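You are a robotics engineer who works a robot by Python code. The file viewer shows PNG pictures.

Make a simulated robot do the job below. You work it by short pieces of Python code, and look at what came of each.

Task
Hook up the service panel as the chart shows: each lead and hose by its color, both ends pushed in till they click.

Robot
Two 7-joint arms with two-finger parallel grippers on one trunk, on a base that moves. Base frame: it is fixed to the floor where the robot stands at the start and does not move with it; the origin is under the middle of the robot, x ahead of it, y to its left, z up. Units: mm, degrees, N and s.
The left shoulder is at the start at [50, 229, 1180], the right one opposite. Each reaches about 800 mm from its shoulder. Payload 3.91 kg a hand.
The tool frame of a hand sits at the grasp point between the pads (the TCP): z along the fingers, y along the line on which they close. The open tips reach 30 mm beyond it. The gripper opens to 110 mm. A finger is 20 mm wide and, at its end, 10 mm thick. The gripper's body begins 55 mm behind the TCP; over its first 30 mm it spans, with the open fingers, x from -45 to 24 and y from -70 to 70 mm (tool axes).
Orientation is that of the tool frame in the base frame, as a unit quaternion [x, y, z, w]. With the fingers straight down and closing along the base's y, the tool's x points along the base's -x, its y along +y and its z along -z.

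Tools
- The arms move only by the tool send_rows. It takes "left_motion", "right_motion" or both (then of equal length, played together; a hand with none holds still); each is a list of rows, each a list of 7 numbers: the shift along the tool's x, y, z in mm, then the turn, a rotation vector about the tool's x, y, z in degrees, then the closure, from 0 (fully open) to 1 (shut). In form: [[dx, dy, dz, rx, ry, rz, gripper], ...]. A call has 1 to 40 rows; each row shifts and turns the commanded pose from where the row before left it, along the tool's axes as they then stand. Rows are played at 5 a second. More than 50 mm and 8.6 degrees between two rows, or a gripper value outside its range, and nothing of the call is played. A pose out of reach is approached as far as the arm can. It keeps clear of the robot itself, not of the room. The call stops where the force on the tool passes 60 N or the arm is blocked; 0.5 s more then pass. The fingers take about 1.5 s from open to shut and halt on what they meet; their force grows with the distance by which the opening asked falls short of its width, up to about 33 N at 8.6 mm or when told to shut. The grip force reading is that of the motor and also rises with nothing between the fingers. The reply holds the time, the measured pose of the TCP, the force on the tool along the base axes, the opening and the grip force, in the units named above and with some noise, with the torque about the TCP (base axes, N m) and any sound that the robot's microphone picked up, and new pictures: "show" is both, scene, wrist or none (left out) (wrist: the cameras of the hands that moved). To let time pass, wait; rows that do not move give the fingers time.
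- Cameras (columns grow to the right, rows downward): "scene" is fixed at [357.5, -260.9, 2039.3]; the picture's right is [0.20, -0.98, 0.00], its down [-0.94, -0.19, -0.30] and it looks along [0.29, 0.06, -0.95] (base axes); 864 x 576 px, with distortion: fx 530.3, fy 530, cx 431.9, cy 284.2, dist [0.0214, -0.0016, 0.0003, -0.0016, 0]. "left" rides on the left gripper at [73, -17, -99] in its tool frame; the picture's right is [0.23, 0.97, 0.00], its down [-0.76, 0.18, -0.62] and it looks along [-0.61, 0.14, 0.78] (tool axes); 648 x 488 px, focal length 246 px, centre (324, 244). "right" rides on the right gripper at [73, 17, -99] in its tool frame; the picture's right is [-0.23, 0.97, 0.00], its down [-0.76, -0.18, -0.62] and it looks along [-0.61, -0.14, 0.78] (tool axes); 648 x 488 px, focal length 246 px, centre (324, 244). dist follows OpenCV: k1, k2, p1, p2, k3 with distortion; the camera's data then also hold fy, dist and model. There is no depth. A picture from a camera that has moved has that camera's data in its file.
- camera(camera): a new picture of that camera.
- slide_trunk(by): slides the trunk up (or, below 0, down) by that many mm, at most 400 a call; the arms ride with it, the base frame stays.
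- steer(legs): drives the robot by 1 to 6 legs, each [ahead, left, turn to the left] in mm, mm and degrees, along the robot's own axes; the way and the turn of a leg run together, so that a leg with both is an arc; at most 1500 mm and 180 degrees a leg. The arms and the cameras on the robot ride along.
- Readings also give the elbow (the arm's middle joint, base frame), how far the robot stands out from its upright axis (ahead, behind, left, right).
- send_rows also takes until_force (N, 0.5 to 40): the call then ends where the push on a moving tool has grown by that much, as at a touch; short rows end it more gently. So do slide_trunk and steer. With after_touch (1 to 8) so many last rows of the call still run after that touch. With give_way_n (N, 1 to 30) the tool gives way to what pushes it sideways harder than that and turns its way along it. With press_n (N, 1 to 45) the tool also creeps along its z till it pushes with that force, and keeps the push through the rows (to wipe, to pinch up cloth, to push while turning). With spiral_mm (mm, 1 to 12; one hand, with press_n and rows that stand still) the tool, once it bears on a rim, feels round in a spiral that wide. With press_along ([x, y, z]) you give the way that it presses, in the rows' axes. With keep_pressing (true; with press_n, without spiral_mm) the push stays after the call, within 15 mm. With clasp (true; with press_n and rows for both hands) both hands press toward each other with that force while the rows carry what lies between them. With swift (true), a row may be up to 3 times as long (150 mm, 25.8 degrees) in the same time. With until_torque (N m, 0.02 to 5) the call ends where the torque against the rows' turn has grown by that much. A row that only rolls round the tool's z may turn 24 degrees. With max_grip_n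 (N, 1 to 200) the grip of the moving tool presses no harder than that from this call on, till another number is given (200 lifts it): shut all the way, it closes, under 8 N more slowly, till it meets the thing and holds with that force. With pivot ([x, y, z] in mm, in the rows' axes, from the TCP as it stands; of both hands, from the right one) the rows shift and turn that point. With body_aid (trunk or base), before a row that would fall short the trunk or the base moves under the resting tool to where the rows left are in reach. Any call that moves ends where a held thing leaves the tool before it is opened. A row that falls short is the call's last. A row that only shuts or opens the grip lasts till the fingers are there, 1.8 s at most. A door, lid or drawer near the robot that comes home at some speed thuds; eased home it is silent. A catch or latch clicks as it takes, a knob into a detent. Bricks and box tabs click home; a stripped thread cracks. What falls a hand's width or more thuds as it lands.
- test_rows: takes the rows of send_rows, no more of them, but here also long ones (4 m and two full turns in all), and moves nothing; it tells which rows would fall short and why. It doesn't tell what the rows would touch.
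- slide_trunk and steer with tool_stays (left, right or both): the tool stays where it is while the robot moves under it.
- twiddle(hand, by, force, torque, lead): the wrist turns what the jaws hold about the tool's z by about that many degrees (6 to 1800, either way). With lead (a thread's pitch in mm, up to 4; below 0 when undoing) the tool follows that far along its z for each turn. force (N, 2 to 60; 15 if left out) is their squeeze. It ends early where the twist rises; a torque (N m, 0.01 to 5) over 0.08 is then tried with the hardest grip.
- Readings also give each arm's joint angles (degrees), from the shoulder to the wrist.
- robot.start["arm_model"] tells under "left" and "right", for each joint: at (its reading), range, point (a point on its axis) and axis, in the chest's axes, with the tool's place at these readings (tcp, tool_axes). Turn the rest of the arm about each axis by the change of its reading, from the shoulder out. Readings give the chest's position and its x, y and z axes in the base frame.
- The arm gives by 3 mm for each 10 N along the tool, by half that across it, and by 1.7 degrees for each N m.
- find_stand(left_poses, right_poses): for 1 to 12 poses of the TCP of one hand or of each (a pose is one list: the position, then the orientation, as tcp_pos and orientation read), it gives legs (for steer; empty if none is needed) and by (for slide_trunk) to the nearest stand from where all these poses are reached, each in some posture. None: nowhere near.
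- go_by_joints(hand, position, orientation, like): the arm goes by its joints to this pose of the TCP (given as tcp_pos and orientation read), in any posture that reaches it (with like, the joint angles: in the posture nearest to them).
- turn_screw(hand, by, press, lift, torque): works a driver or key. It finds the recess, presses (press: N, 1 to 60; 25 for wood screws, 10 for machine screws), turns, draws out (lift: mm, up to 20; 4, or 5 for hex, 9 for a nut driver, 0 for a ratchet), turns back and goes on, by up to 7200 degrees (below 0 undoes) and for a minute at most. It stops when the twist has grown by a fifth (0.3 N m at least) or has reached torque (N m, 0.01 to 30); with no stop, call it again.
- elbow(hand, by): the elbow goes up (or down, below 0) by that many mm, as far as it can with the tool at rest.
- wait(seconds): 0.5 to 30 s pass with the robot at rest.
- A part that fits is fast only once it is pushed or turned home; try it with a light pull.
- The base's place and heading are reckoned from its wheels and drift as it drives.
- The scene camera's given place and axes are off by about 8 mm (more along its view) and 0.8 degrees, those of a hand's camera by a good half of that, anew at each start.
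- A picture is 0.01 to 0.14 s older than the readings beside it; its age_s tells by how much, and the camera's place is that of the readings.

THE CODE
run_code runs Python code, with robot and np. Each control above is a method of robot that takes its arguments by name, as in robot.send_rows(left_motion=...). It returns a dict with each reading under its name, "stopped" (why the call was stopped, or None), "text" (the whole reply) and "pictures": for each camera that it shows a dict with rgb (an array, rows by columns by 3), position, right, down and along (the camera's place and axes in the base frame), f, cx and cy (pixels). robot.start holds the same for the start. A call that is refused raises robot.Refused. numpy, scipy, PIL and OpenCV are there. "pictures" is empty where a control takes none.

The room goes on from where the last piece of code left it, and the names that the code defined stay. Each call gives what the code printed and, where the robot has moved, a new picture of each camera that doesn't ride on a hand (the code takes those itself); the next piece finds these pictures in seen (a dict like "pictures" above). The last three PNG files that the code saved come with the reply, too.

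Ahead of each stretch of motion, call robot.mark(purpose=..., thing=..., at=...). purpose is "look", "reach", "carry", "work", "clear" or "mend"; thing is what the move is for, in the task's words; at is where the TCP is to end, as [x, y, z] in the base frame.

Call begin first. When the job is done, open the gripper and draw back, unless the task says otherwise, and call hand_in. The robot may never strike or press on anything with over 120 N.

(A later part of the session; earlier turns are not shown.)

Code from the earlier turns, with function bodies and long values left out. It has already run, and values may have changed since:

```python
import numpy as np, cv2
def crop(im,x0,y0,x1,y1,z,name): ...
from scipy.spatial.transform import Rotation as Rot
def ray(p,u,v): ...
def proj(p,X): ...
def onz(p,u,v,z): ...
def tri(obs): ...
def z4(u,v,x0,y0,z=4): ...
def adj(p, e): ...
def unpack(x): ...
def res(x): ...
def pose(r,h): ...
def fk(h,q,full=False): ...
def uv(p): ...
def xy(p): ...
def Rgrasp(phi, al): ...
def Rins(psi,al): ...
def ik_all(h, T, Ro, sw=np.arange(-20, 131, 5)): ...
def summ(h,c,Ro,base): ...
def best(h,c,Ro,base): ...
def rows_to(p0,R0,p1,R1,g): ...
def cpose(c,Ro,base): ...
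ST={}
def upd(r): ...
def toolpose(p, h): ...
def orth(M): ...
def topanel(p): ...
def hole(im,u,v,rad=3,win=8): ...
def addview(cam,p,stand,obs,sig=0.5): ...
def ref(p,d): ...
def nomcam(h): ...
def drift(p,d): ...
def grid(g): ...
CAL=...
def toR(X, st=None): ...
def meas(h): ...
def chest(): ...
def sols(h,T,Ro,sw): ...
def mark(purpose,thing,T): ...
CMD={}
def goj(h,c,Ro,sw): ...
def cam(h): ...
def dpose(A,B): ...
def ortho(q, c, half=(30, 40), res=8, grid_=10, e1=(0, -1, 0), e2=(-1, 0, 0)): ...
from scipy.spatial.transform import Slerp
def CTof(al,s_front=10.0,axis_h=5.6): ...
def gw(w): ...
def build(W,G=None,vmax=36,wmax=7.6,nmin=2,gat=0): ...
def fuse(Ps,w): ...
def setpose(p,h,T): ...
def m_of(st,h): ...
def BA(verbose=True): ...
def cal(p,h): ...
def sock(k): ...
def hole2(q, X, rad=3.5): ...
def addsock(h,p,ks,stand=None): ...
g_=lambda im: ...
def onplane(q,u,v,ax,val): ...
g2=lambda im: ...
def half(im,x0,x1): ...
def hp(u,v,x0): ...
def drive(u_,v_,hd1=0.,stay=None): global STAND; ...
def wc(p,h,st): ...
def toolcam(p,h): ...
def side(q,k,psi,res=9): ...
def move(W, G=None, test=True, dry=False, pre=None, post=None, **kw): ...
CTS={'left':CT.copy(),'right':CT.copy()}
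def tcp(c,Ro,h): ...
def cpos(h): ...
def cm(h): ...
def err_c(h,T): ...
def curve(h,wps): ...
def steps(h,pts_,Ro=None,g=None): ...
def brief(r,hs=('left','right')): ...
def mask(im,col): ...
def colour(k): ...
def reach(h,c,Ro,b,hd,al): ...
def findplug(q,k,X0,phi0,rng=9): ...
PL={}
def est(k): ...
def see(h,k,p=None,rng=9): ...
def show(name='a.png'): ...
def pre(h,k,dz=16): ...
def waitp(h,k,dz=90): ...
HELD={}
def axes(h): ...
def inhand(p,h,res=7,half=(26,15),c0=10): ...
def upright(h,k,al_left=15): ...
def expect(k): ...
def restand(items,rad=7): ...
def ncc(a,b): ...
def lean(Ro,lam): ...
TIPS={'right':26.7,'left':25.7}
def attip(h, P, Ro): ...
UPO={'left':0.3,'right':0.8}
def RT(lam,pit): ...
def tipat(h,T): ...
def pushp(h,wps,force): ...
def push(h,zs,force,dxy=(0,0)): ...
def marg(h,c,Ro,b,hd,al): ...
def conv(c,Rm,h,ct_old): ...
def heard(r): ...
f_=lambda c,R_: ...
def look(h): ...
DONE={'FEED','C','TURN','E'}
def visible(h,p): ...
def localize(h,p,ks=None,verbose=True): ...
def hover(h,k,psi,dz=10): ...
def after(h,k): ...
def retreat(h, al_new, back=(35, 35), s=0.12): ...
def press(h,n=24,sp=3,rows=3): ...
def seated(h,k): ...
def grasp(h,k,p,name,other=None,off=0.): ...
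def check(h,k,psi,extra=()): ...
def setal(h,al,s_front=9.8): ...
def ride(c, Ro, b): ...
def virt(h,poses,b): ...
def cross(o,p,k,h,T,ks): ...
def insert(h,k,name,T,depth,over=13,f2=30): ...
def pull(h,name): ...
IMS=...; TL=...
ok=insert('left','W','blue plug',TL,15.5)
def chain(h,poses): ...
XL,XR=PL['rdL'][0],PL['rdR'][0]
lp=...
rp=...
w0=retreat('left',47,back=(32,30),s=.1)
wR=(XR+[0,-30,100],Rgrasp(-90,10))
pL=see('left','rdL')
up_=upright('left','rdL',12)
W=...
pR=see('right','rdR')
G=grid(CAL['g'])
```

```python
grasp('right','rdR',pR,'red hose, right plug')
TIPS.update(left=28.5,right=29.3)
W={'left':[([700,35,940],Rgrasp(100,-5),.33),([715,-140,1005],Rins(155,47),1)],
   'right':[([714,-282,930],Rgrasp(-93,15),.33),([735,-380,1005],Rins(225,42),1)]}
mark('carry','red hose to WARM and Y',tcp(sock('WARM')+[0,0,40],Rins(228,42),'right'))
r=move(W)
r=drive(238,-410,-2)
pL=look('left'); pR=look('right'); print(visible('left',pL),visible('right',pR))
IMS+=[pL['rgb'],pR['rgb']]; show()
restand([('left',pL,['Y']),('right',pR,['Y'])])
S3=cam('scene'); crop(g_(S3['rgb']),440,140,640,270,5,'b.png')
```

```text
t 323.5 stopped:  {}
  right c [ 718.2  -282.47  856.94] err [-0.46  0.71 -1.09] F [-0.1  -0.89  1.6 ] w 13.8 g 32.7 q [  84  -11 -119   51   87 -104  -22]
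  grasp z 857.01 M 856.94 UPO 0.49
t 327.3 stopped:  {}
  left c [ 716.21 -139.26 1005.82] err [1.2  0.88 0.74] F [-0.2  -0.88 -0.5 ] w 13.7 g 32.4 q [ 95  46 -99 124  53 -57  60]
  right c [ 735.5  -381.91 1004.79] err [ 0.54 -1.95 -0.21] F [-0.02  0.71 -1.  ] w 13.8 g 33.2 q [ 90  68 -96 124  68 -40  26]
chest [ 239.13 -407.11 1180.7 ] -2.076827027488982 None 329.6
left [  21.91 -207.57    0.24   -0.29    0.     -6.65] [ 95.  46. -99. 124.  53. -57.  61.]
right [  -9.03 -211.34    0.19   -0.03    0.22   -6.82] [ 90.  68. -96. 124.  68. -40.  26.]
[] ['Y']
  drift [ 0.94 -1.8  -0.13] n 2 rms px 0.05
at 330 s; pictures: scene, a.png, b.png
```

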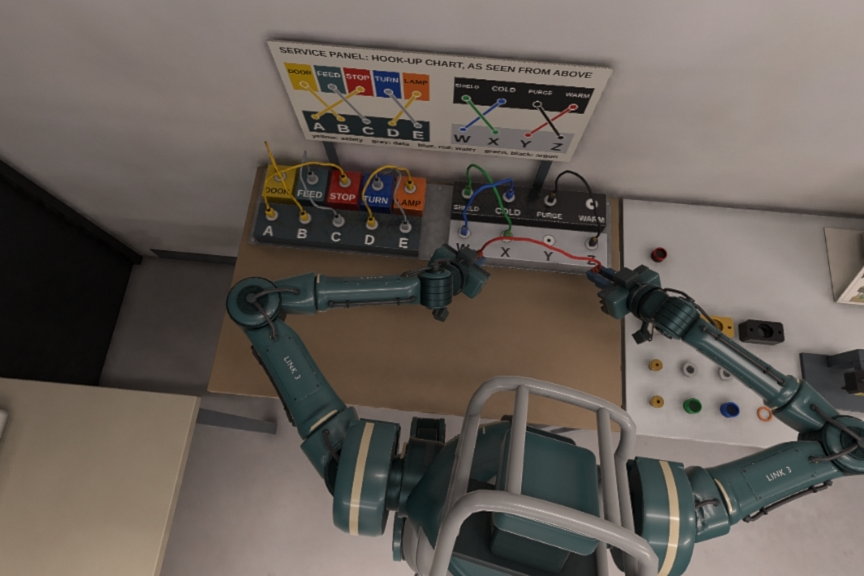

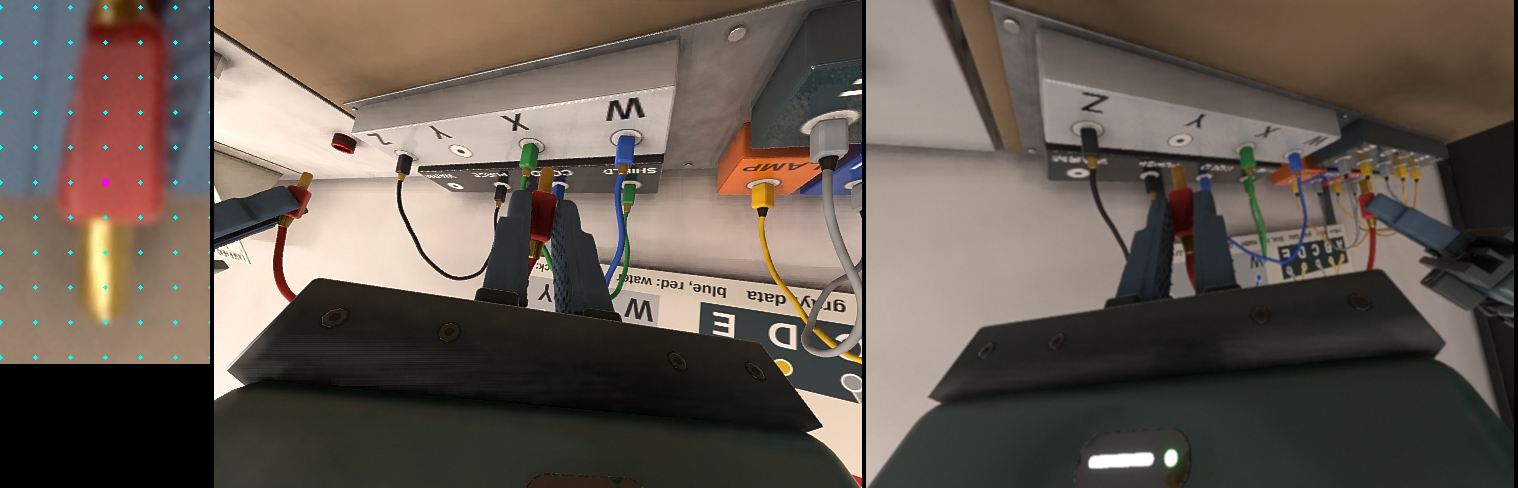

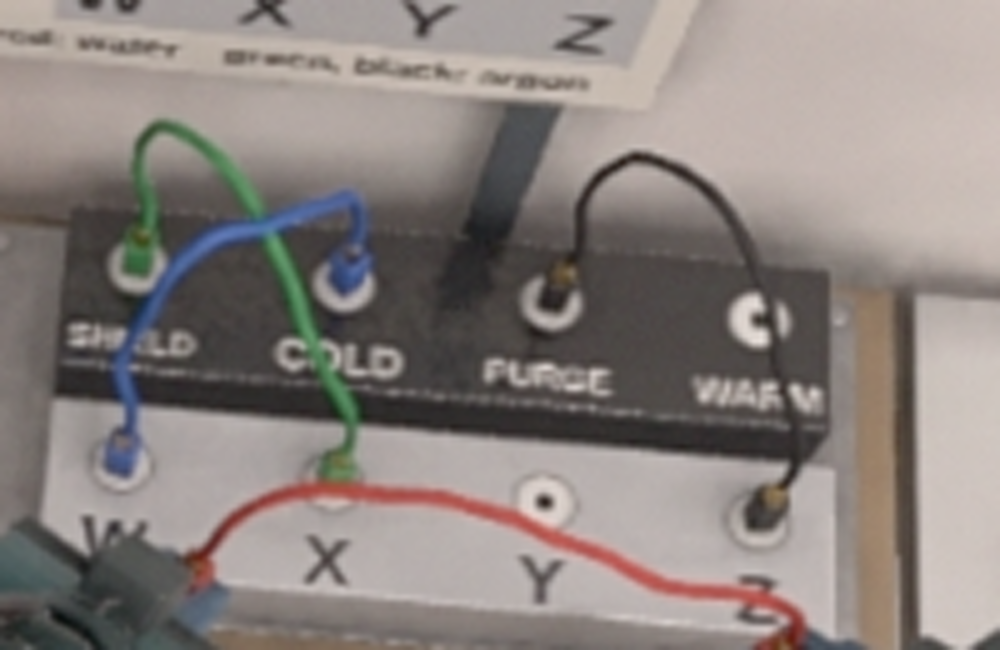

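```python
c1,Ro=hover('right','WARM',228,11)
W={'right':[([800,-688,1022],Rins(224,42),.35),([915,-650,1020],Ro,.65),(c1+[-2,-2,30],Ro,.89),(c1,Ro,1)],
   'left':[([768,-468,1022],Rins(160,47),.35),([812,-514,1020],Rins(166,47),.65),([830,-518,990],Rins(168,47),1)]}
mark('carry','red plug to WARM',tcp(c1,Ro,'right'))
r=move(W,vmax=32); print(uv(ST['right_elbow']))
pR=look('right'); pL=look('left')
restand([('right',pR,['WARM']),('left',pL,['Y'])])
TR,qR=localize('right',pR,['WARM']); print(tipat('right',TR)-sock('WARM')); IMS+=[g_(side(qR,'WARM',228,res=7))]; cross('left',pL,'WARM','right',TR,['Y','WARM']); show()
IMS+=[pL['rgb'],pR['rgb']]; show('b.png')
```

```text
t 333.9 stopped:  {}
  right c [ 941.42 -618.32  934.26] err [-0.27 -0.3  -0.28] F [-0.71 -0.02 -0.2 ] w 13.8 g 33.0 q [ 77  32 -85  50 118 -44 -50]
  left c [ 829.86 -517.35  988.48] err [-0.25  0.71 -1.66] F [-0.06  0.41  0.3 ] w 13.7 g 33.3 q [ 90   3 -97  80  48 -69  78]
[ 540.75 -797.36 1128.8 ]
  drift [ 0.84 -3.28  0.02] n 2 rms px 0.03
  loc right ['WARM'] max res px 0.01 c true-cmd [-0.29  0.51  0.23] sd [0.36 0.49 0.94]
[ 0.83  0.08 11.31]
  cross: e [-0.41 -0.91  0.  ] model offset along e -0.41
at 334 s; pictures: scene, a.png, b.png
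```

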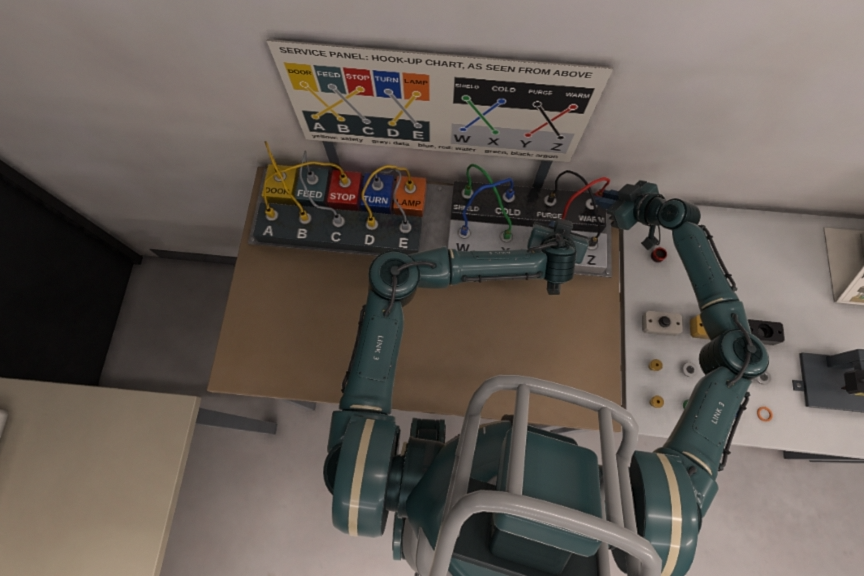

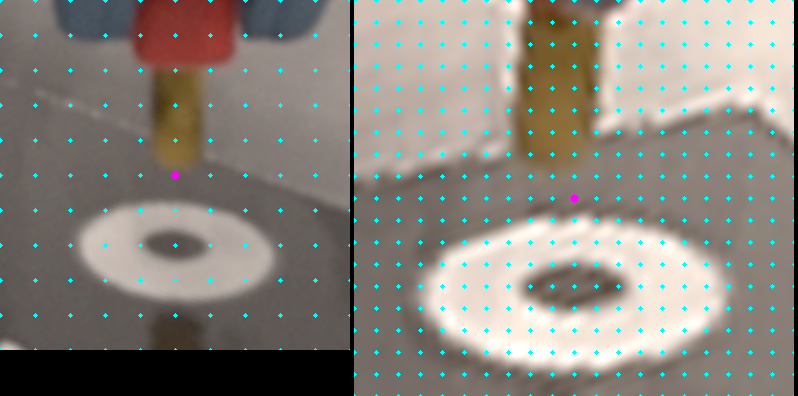

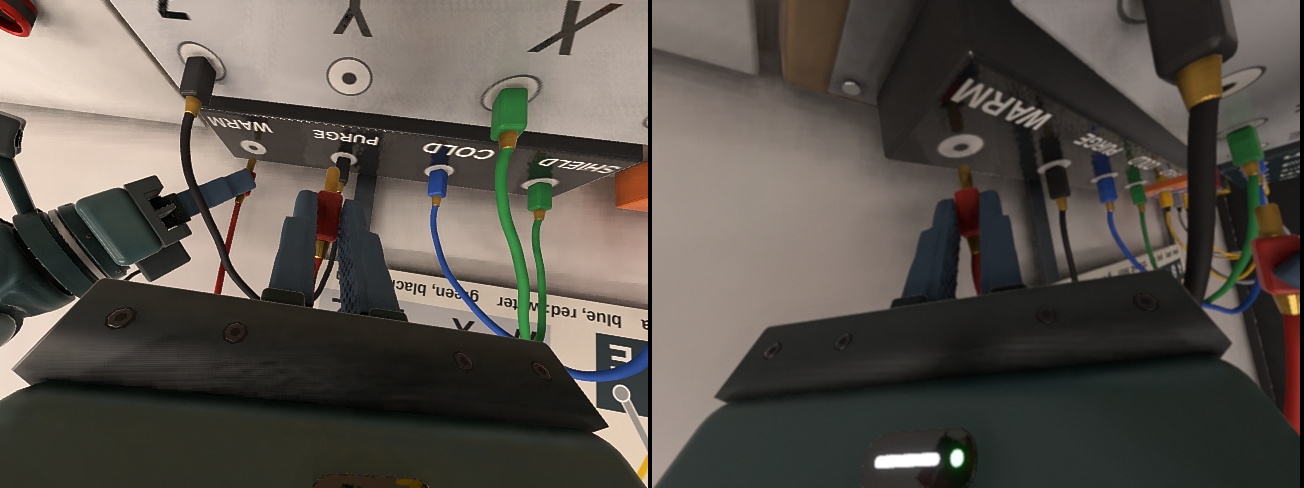

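```python
TR=(TR[0]+[.55,.85,0],TR[1])
ok=insert('right','WARM','red plug',TR,15.5); print(ok)
IMS.append(cv2.resize(g_(cam('right')['rgb'])[140:260,265:385],None,fx=2.9,fy=2.9,interpolation=cv2.INTER_CUBIC))
if ok:
    w0=retreat('right',42,back=(32,34),s=.17)
    c1,Ro=hover('left','Y',168)
    W={'right':[w0,([845,-712,1005],Rins(226,44),.5),([700,-715,1030],Rins(212,47),1)],
       'left':[(cpos('left')+[0,0,-1],Ro,.25),(c1+[0,0,12],Ro,.78),(c1,Ro,1)]}
    mark('clear','red plug in WARM',tcp(*W['right'][-1][:2],'right'))
    r=move(W,{'right':0.},pre={'right':gw(30)},gat=7,nmin=14)
    pL=look('left'); pR=look('right'); TL,qL=localize('left',pL,['Y']); print(tipat('left',TL)-sock('Y')); IMS+=[g_(side(qL,'Y',168,res=7))]; cross('right',pR,'Y','left',TL,['Y'])
show()
```

```text
push right t 335.6 cmd [ 940.47 -618.45  917.34] meas [ 938.78 -619.81  919.94] F [-1.95 -1.3   2.  ] Tq [0.05 0.06 0.03] heard None 
  entry: lag 2.3 force 2.0
  push right t 337.6 cmd [ 940.47 -618.45  894.84] meas [ 939.68 -620.05  913.06] F [-6.32 -2.63 24.6 ] Tq [ 0.2 -0.   0.1] heard None 
  depth 10.3
  NO CLICK YET
False
at 338 s; pictures: scene, a.png
```

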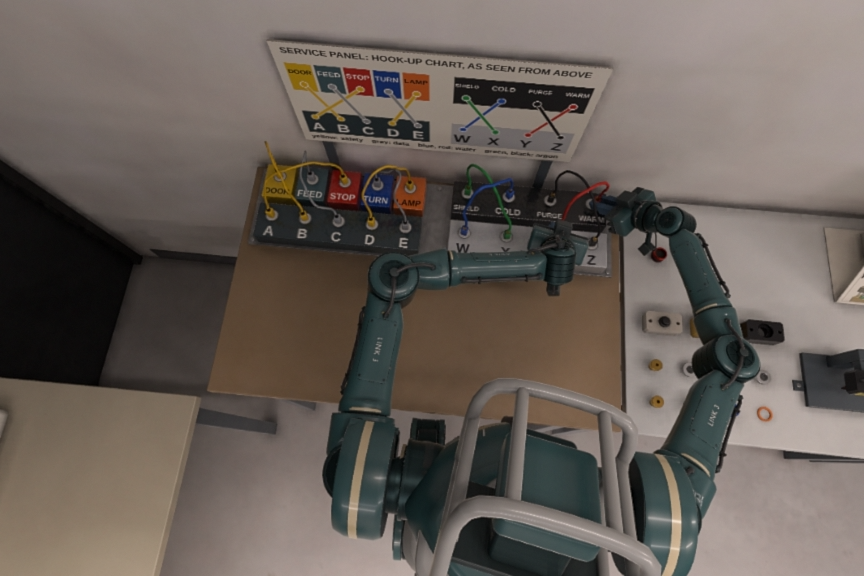

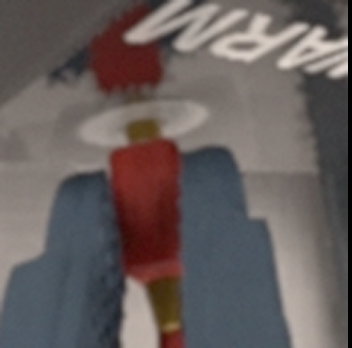

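```python
print(dpose(meas('right'),CMD['right']))
c0=cpos('right'); Rm=Rins(228,43)
r,F=pushp('right',[(c0+[-1.4,-.7,-dz],Rm) for dz in(0.5,2.5,4.5,6.5,8)],14)
IMS.append(cv2.resize(g_(cam('right')['rgb'])[140:260,265:385],None,fx=2.9,fy=2.9,interpolation=cv2.INTER_CUBIC))
ok=heard(r) and pull('right','red plug in WARM'); print(ok)
IMS.append(cv2.resize(g_(cam('right')['rgb'])[140:260,265:385],None,fx=2.9,fy=2.9,interpolation=cv2.INTER_CUBIC)); show()
```

```text
[-1.1  -1.93 17.63  0.98 -1.14  0.12]
  push right t 338.8 cmd [ 939.07 -619.15  886.84] meas [ 939.61 -618.64  912.69] F [-6.14 -0.94 33.9 ] Tq [ 0.35 -0.07  0.09] heard None 
False
at 339 s; pictures: scene, a.png
```

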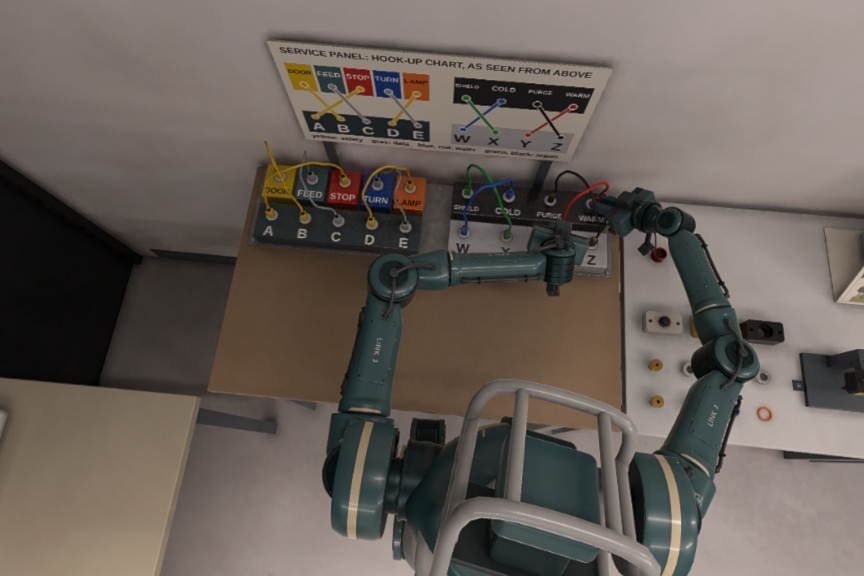

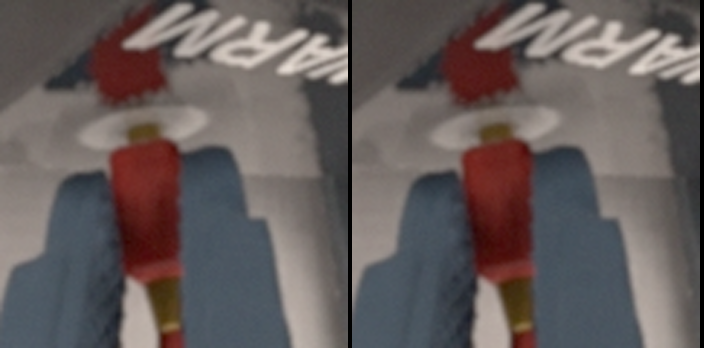

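```python
def mouth(h,k):
    F=uv(ST[h+'_ft_force']); Tq=uv(ST[h+'_ft_torque']); r_=(sock(k)-meas(h)[0])/1000; return F,Tq-np.cross(r_,F)
print(mouth('right','WARM'),dpose(meas('right'),(CMD['right'][0],Rins(228,42)))[3:])
pL=look('left'); _,q=localize('left',pL,['Y']); d=sock('WARM')-q['position']; a=np.degrees(np.arctan2(d[1],d[0]))+180
e=np.array([np.cos(np.radians(a+90)),np.sin(np.radians(a+90)),0]); print(e)
IMS.append(g2(ortho(q,sock('WARM')+[0,0,22],half=(34,30),res=8,grid_=5,e1=e,e2=(0,0,-1))))
IMS+=[g_(inhand(HELD['right'],'right',res=9,half=(30,15),c0=4)),g_(inhand(cam('right'),'right',res=9,half=(30,15),c0=4))]; show()
```

```text
(array([-6.14, -0.94, 33.9 ]), array([-0.22,  0.27, -0.01])) [ 0.73 -1.43 -0.2 ]
  loc left ['Y'] max res px 0.01 c true-cmd [-0.47 -0.53 -0.53] sd [0.43 0.68 0.88]
[-0.41 -0.91  0.  ]
at 339 s; pictures: a.png
```

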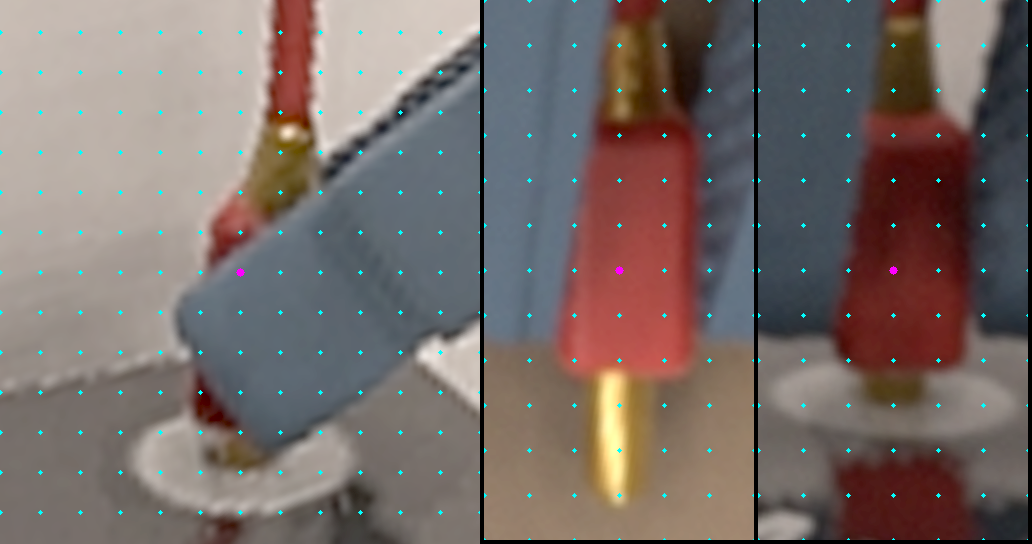

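```python
Tm,Rm=meas('right'); piv=sock('WARM')+[0,0,-4]; Rn=Rins(228,49.3); Q=Rn@Rm.T
Tn=piv+Q@(Tm-piv); cn=Tn+Rn@CTS['right']; print(cm('right'),cn,Rot.from_matrix(Q).as_rotvec(degrees=True))
c0=cpos('right'); R0c=CMD['right'][1]; sl=Slerp([0,1],Rot.from_matrix([R0c,Rn])); tgt=cn+[0,0,-7]
mark('mend','red plug in WARM',tcp(cn,Rn,'right'))
wps=[(np.r_[c0[:2]+(tgt-c0)[:2]*a,c0[2]+(tgt-c0)[2]*b],sl(a).as_matrix()) for a,b in((.08,.3),(.28,.65),(.55,.9),(.82,1),(1,1),(1,1),(1,1))]
r,F=pushp('right',wps,None); print(mouth('right','WARM'))
pL=look('left'); _,q=localize('left',pL,['Y'],verbose=False)
IMS.append(g2(ortho(q,sock('WARM')+[0,0,22],half=(34,30),res=8,grid_=5,e1=e,e2=(0,0,-1)))); show()
```

```text
[ 939.61 -618.64  912.69] [ 942.08 -616.23  912.63] [-6.15  6.32  0.16]
  push right t 340.5 cmd [ 942.08 -616.23  905.63] meas [ 941.37 -616.85  911.46] F [-1.34 -1.26  6.3 ] Tq [ 0.08 -0.01  0.  ] heard None 
(array([-1.34, -1.26,  6.3 ]), array([ 0.04,  0.02, -0.  ]))
at 341 s; pictures: scene, a.png
```

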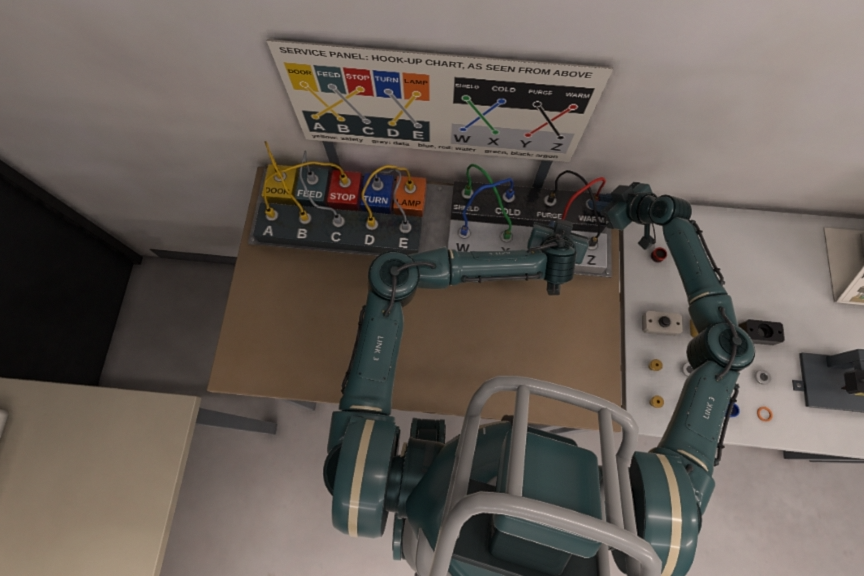

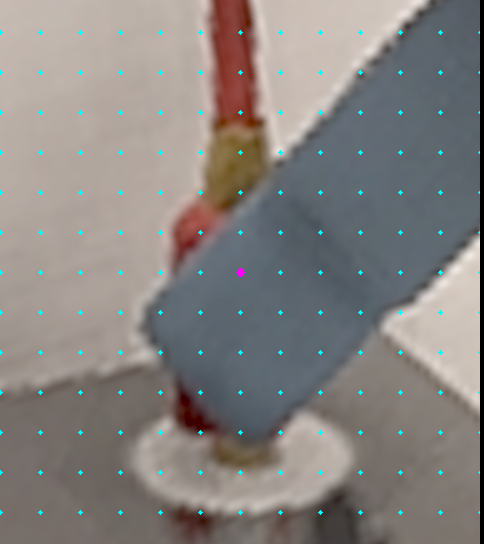

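```python
c0=cpos('right'); mark('work','red plug into WARM',CMD['right'][0]-[0,0,3])
r,F=pushp('right',[(c0+[-.5,-.5,-dz],Rins(228,49.8)) for dz in(2.5,5,7.5,10,12)],26); print(mouth('right','WARM'))
ok=heard(r) and pull('right','red plug in WARM'); print(ok)
IMS.append(cv2.resize(g_(cam('right')['rgb'])[140:260,265:385],None,fx=2.9,fy=2.9,interpolation=cv2.INTER_CUBIC))
pL=look('left'); _,q=localize('left',pL,['Y'],verbose=False)
IMS.append(g2(ortho(q,sock('WARM')+[0,0,22],half=(34,30),res=6,grid_=5,e1=e,e2=(0,0,-1)))); show()
```

```text
push right t 341.8 cmd [ 941.58 -616.73  893.63] meas [ 941.34 -617.64  907.7 ] F [-2.31 -2.77 19.  ] Tq [ 0.26 -0.13  0.05] heard snap 
(array([-2.31, -2.77, 19.  ]), array([0.06, 0.04, 0.05]))
  push right t 343.3 cmd [ 941.58 -616.73  910.9 ] meas [ 941.43 -617.19  907.47] F [ 2.27  1.46 -5.6 ] Tq [ 0.09 -0.15  0.01] heard None 
  pull: moved -0.2, force -5.6 -> holds
True
at 343 s; pictures: scene, a.png
```

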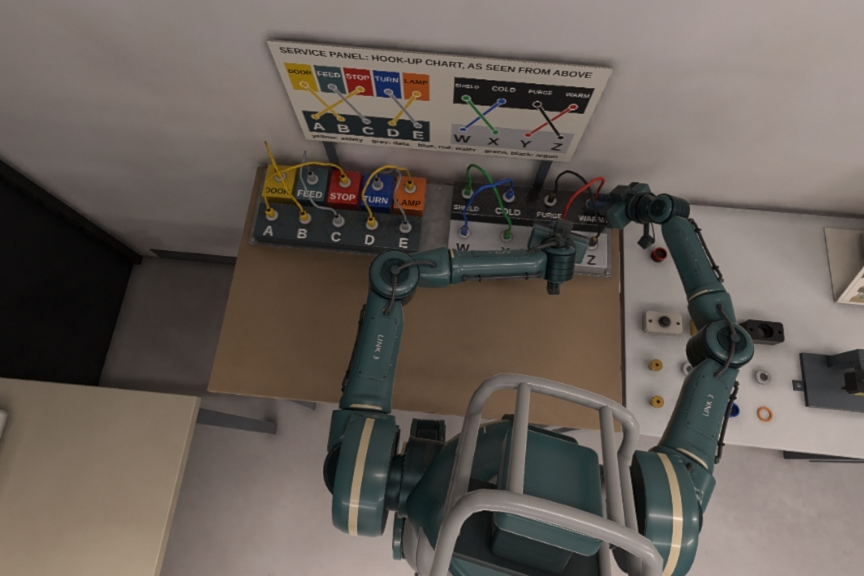

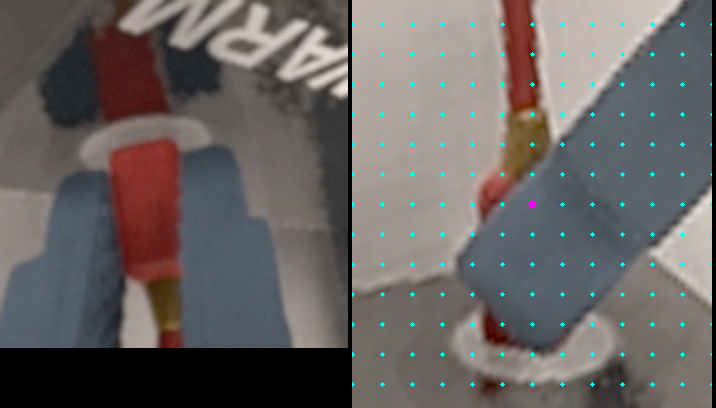

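```python
DONE.add('WARM')
print(cpos('left'),cpos('right'),TIPS,UPO,DONE)
print(sock('Y'),sock('WARM'))
```

```text
[ 830.68 -517.45  988.43] [ 941.58 -616.73  910.9 ] {'right': 29.3, 'left': 28.5} {'left': np.float64(-1.6046673525431743), 'right': np.float64(0.4945776581911332)} {'WARM', 'X', 'TURN', 'Z', 'B', 'STOP', 'SHIELD', 'COLD', 'E', 'C', 'LAMP', 'W', 'PURGE', 'D', 'DOOR', 'A', 'FEED'}
[ 835.16 -518.01  894.34] [ 940.4  -617.49  894.27]
at 343 s; pictures: none, as the robot has not moved
```

```python
w0=retreat('right',42,back=(32,34),s=.17); c1,Ro=hover('left','Y',168)
W={'right':[w0,([845,-712,1005],Rins(226,46),.5),([700,-715,1030],Rins(212,47),1)],
   'left':[(cpos('left')+[0,0,-1],Ro,.25),(c1+[0,0,12],Ro,.78),(c1,Ro,1)]}
mark('carry','red plug to Y',tcp(c1,Ro,'left'))
r=move(W,{'right':0.},pre={'right':gw(30)},gat=7,nmin=14)
pL=look('left'); pR=look('right'); TL,qL=localize('left',pL,['Y']); print(tipat('left',TL)-sock('Y'))
IMS+=[g_(side(qL,'Y',168,res=7))]; cross('right',pR,'Y','left',TL,['Y']); show()
```

```text
t 347.9 stopped:  {}
  right c [ 700.2  -716.14 1029.  ] err [ 0.14 -1.21 -1.1 ] F [ 0.66 -0.37 -0.1 ] w 109.6 g 0.1 q [ 88  86 -89 122  88 -46   3]
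  left c [ 832.41 -516.99  933.15] err [-1.09  0.69  0.4 ] F [-0.23 -0.28 -0.7 ] w 13.7 g 33.1 q [  84    2 -101   76   44  -65   80]
  loc left ['Y'] max res px 0.00 c true-cmd [-0.09 -0.28 -0.12] sd [0.35 0.47 0.95]
[-1.04 -0.19 10.24]
  cross: e [ 0.69 -0.72  0.  ] model offset along e -0.58
at 348 s; pictures: scene, a.png
```

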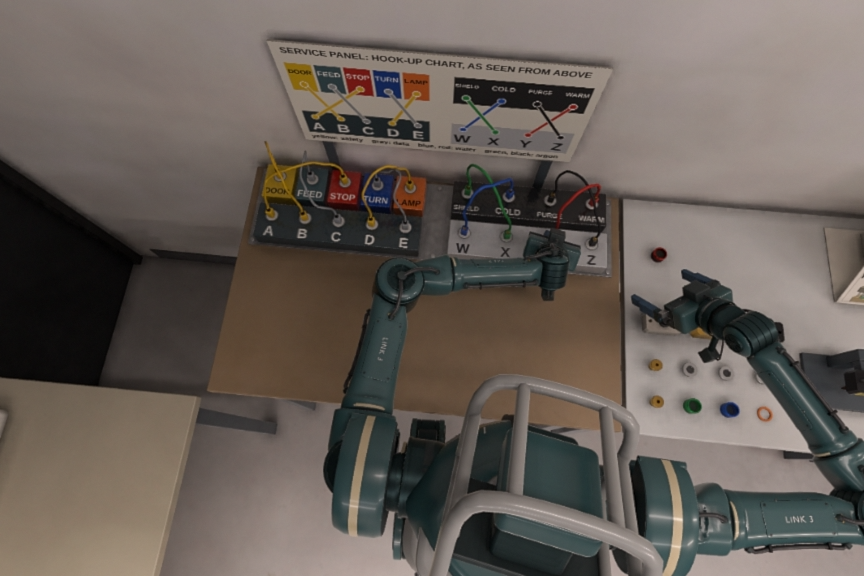

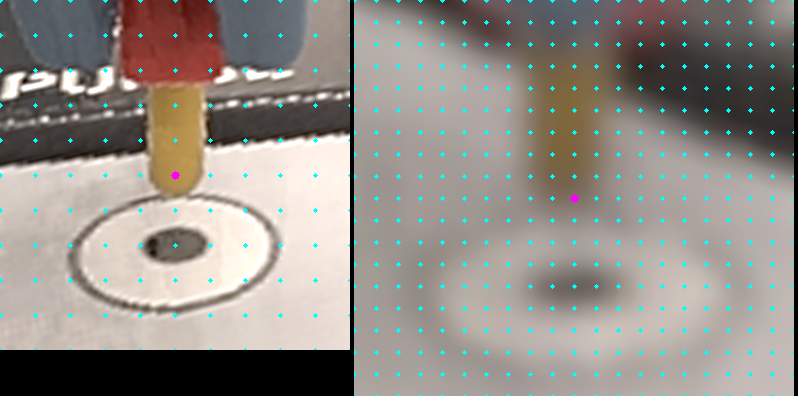

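```python
ok=insert('left','Y','red plug',TL,15.5); print(ok)
pL=look('left'); pR=look('right'); IMS+=[pL['rgb'],pR['rgb']]; show()
```

```text
push left t 349.6 cmd [ 833.75 -517.38  916.97] meas [ 834.93 -518.53  919.54] F [ 2.41 -0.06  3.  ] Tq [-0.06 -0.13  0.02] heard None 
  entry: lag 1.9 force 3.0
  push left t 351.6 cmd [ 833.75 -517.38  894.47] meas [ 834.31 -518.12  907.91] F [ 0.14  0.39 23.1 ] Tq [-0.08 -0.29  0.  ] heard snap 
  depth 15.1
  push left t 353.1 cmd [ 833.75 -517.38  911.11] meas [ 834.12 -518.86  908.65] F [ 3.14 -2.55 -5.2 ] Tq [-0.14 -0.16 -0.04] heard None 
  pull: moved 0.7, force -5.2 -> holds
True
at 353 s; pictures: scene, a.png
```

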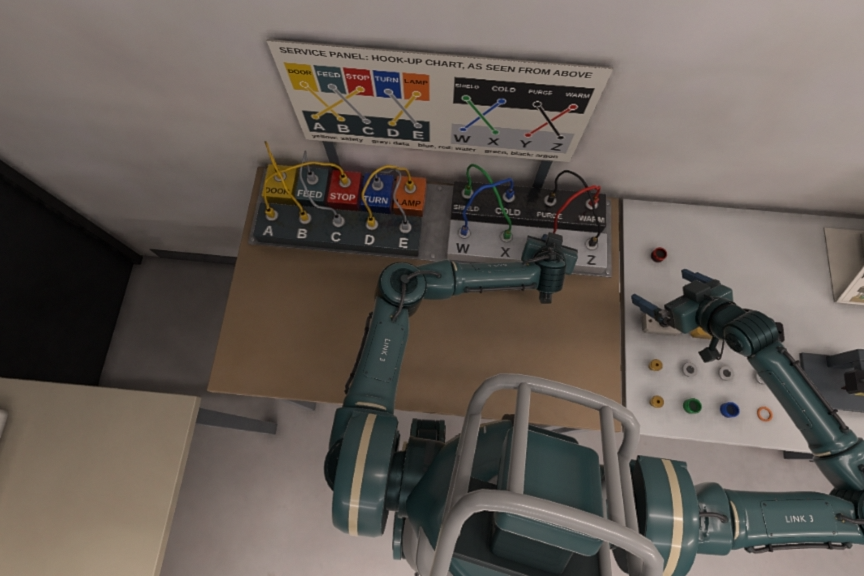

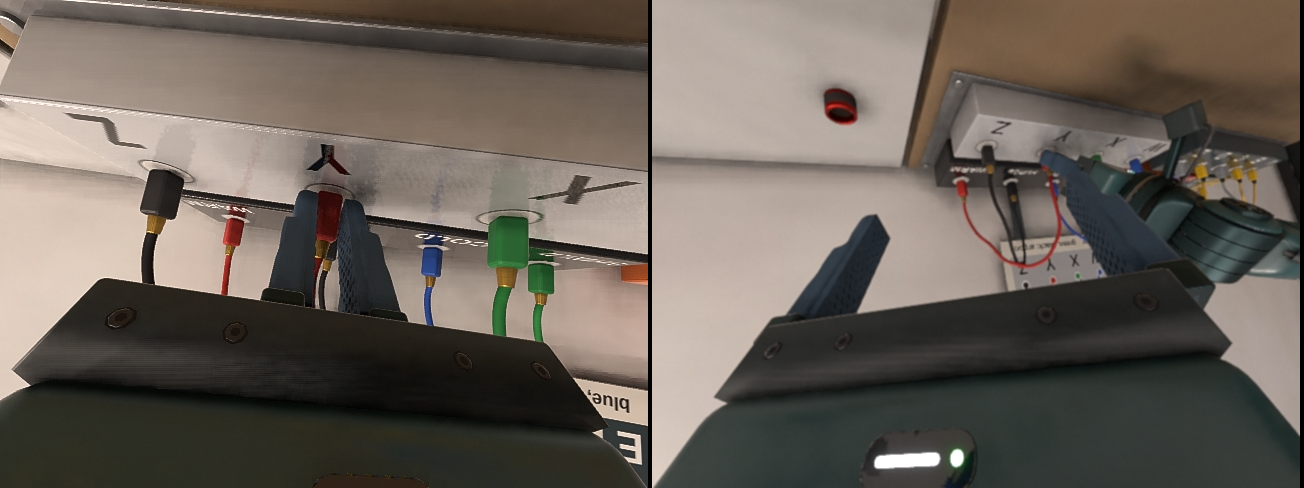

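```python
w0=retreat('left',47,back=(32,30),s=.2)
W={'left':[w0,([690,-400,1020],Rins(165,47),1)]}
mark('clear','red plug in Y',tcp(*W['left'][-1][:2],'left'))
r=move(W,{'left':0.},pre={'left':gw(30)},gat=5,nmin=10)
pL=look('left'); pR=look('right'); pS=robot.camera(camera='scene')['pictures']['scene']
from PIL import Image
Image.fromarray(pL['rgb']).rotate(180).resize((1296,976),Image.LANCZOS).save('fl.png')
Image.fromarray(pS['rgb']).crop((235,25,635,295)).resize((1600,1080),Image.LANCZOS).save('fs.png')
```

```text
t 356.9 stopped:  {}
  left c [ 689.45 -400.01 1024.71] err [-0.56 -0.15  4.74] F [0.35 0.46 0.4 ] w 109.5 g 0.0 q [ 93  28 -95 128  46 -85  91]
at 357 s; pictures: scene, fl.png, fs.png
```

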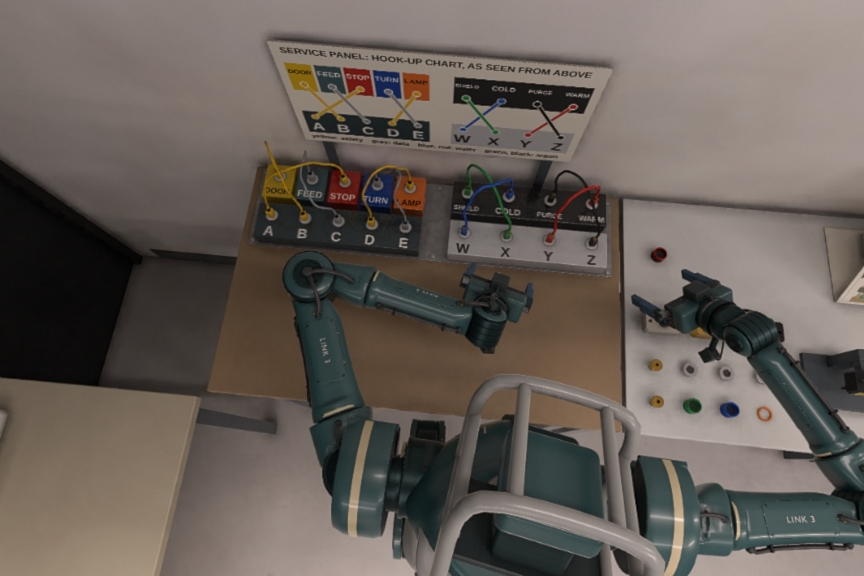

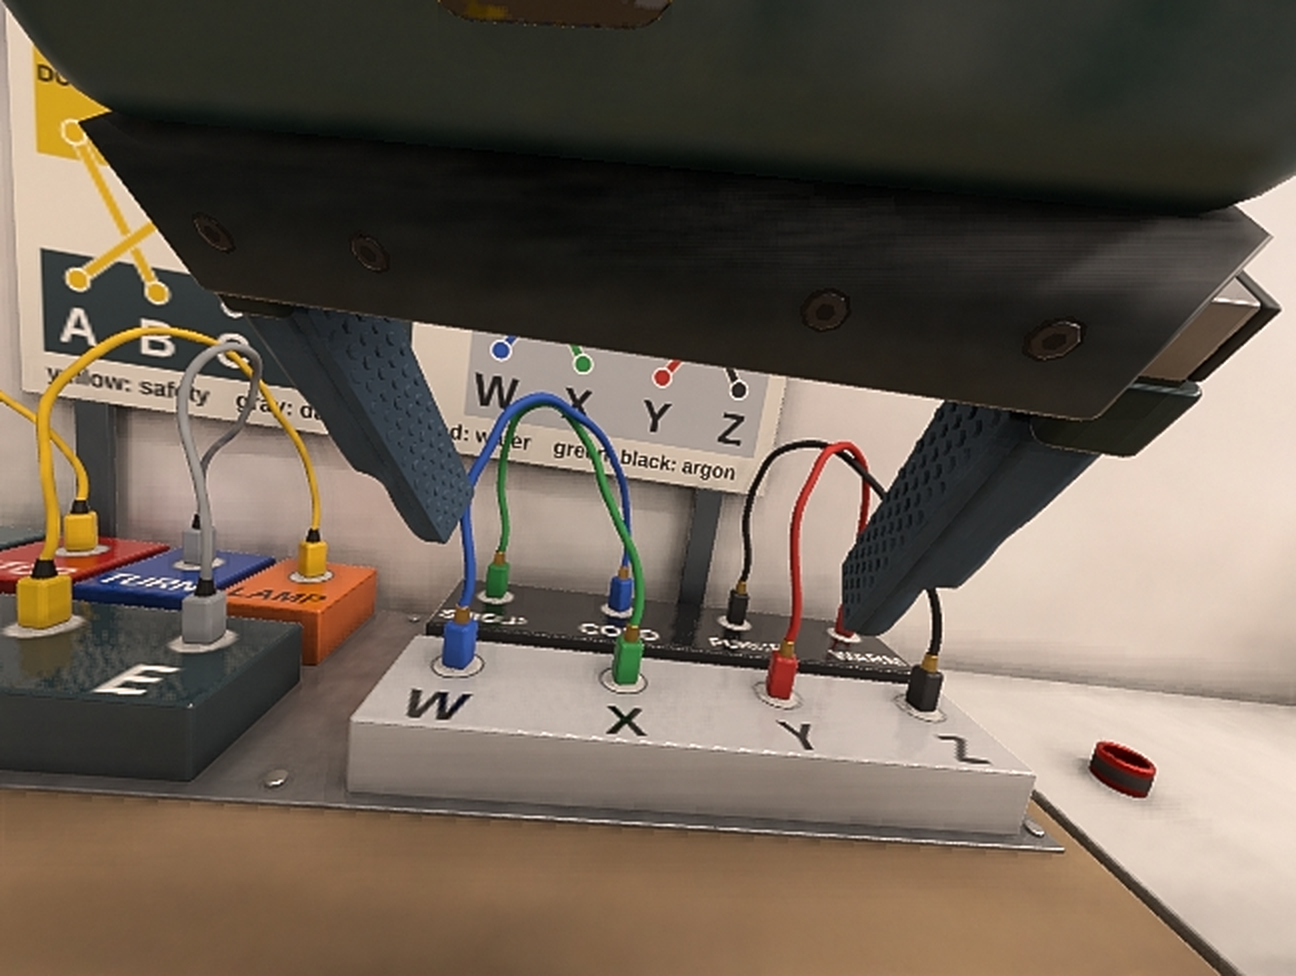

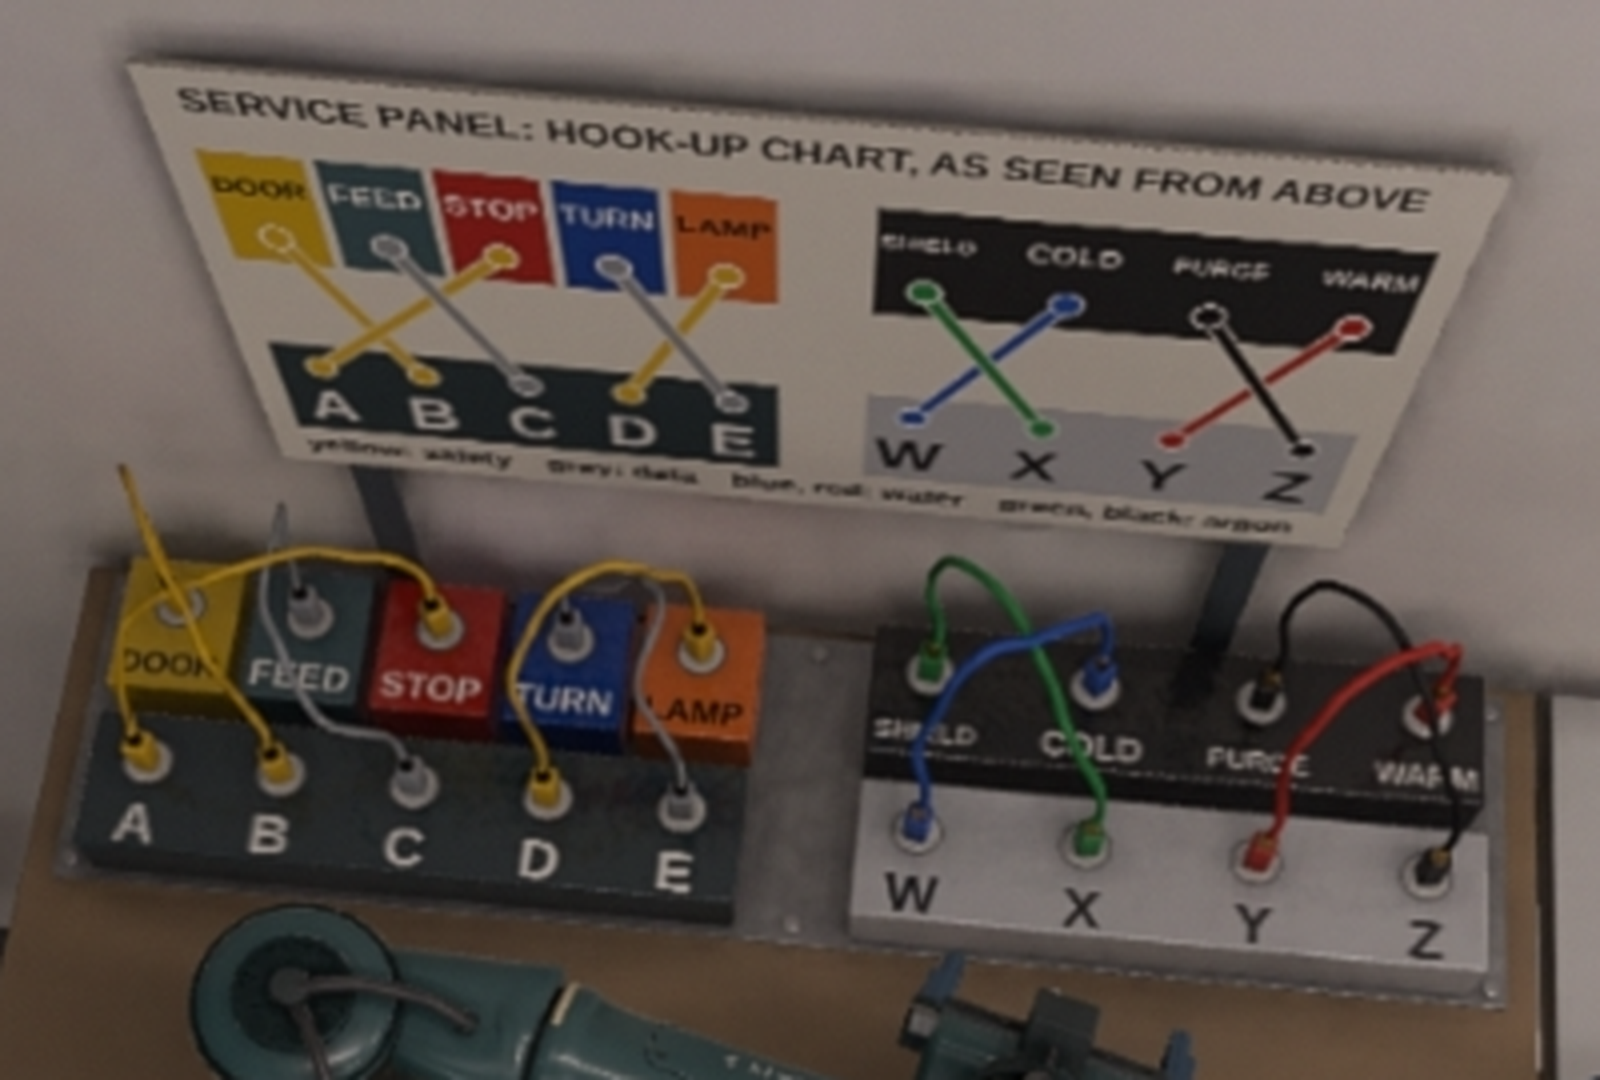

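```python
a=robot.start['pictures']['scene']['rgb']; b=pS['rgb']
Image.fromarray(np.hstack([a,b])).save('cmp.png')
Image.fromarray(pR['rgb']).rotate(180).crop((0,180,450,460)).resize((1575,980),Image.LANCZOS).save('fr.png')
print(sorted(DONE),len(DONE))
```

```text
['A', 'B', 'C', 'COLD', 'D', 'DOOR', 'E', 'FEED', 'LAMP', 'PURGE', 'SHIELD', 'STOP', 'TURN', 'W', 'WARM', 'X', 'Y', 'Z'] 18
at 357 s; pictures: cmp.png, fr.png
```

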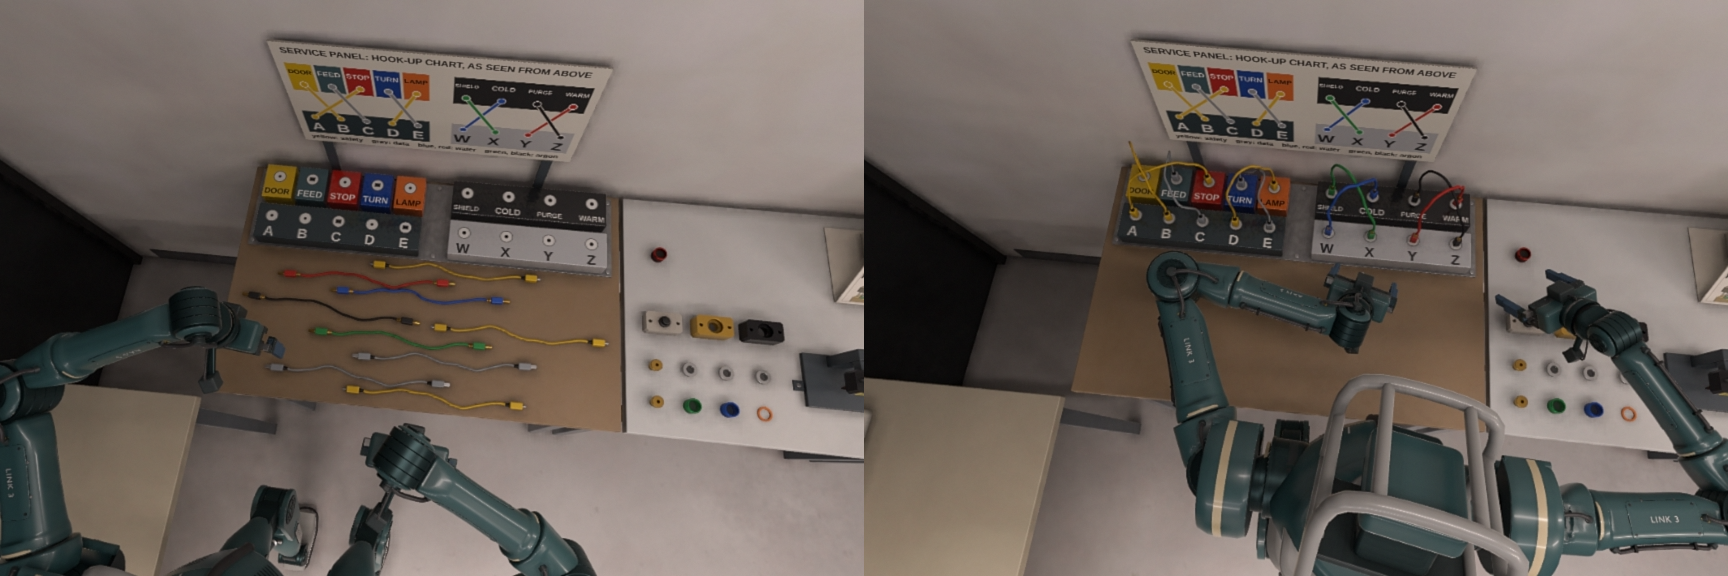

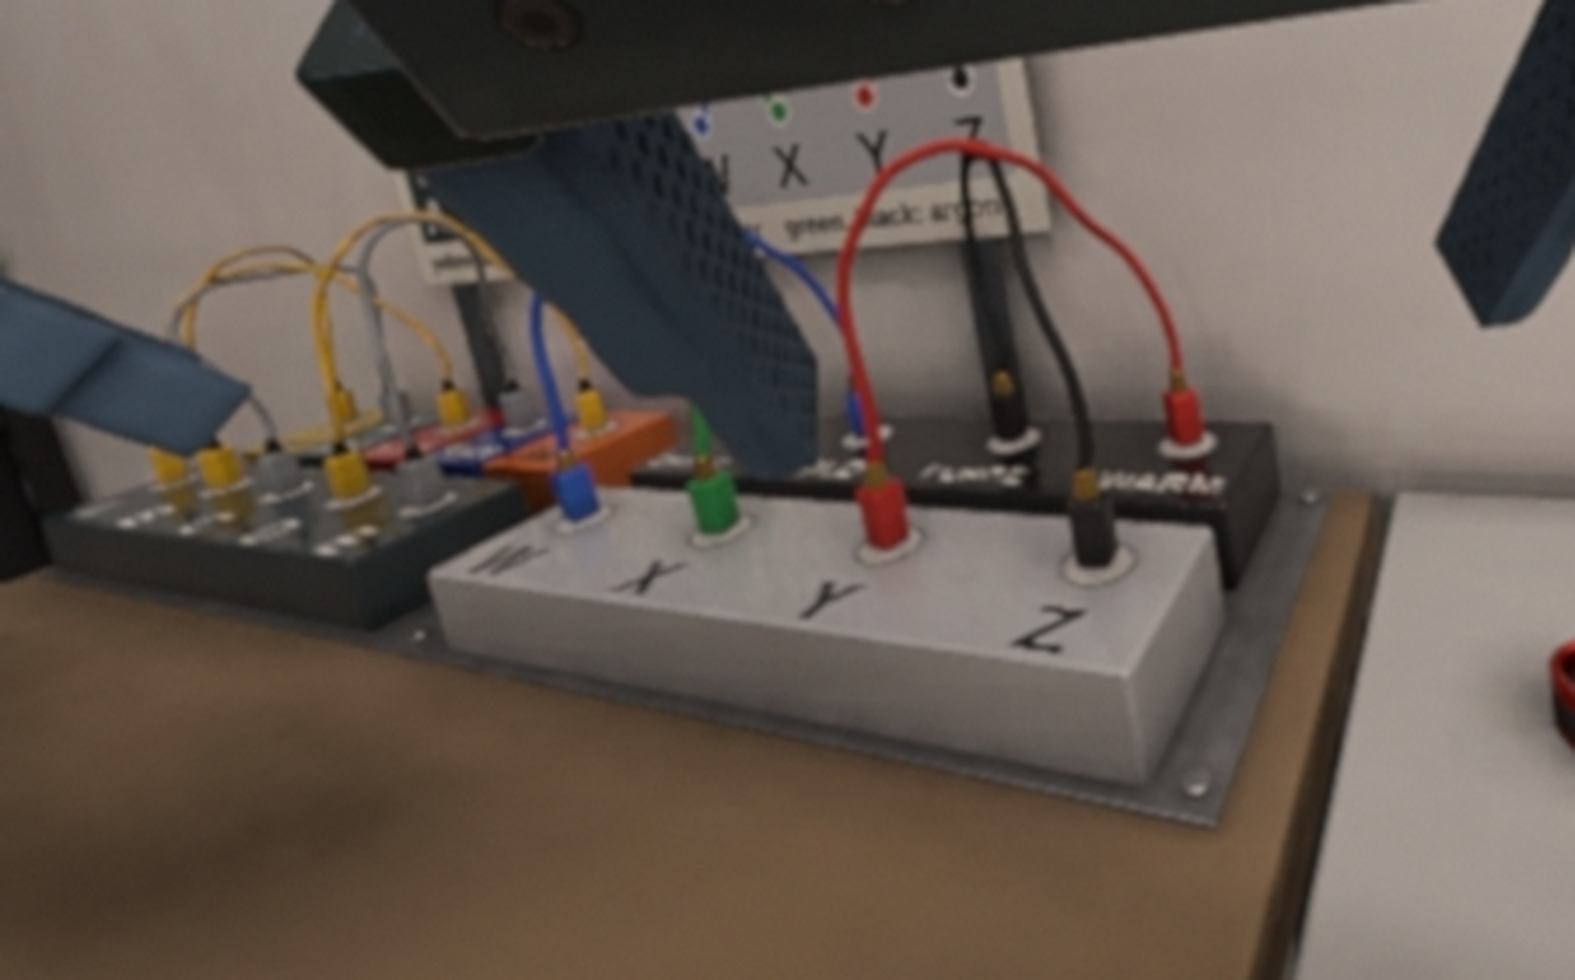

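Request:
hand_in()

```text
Handed in.
```

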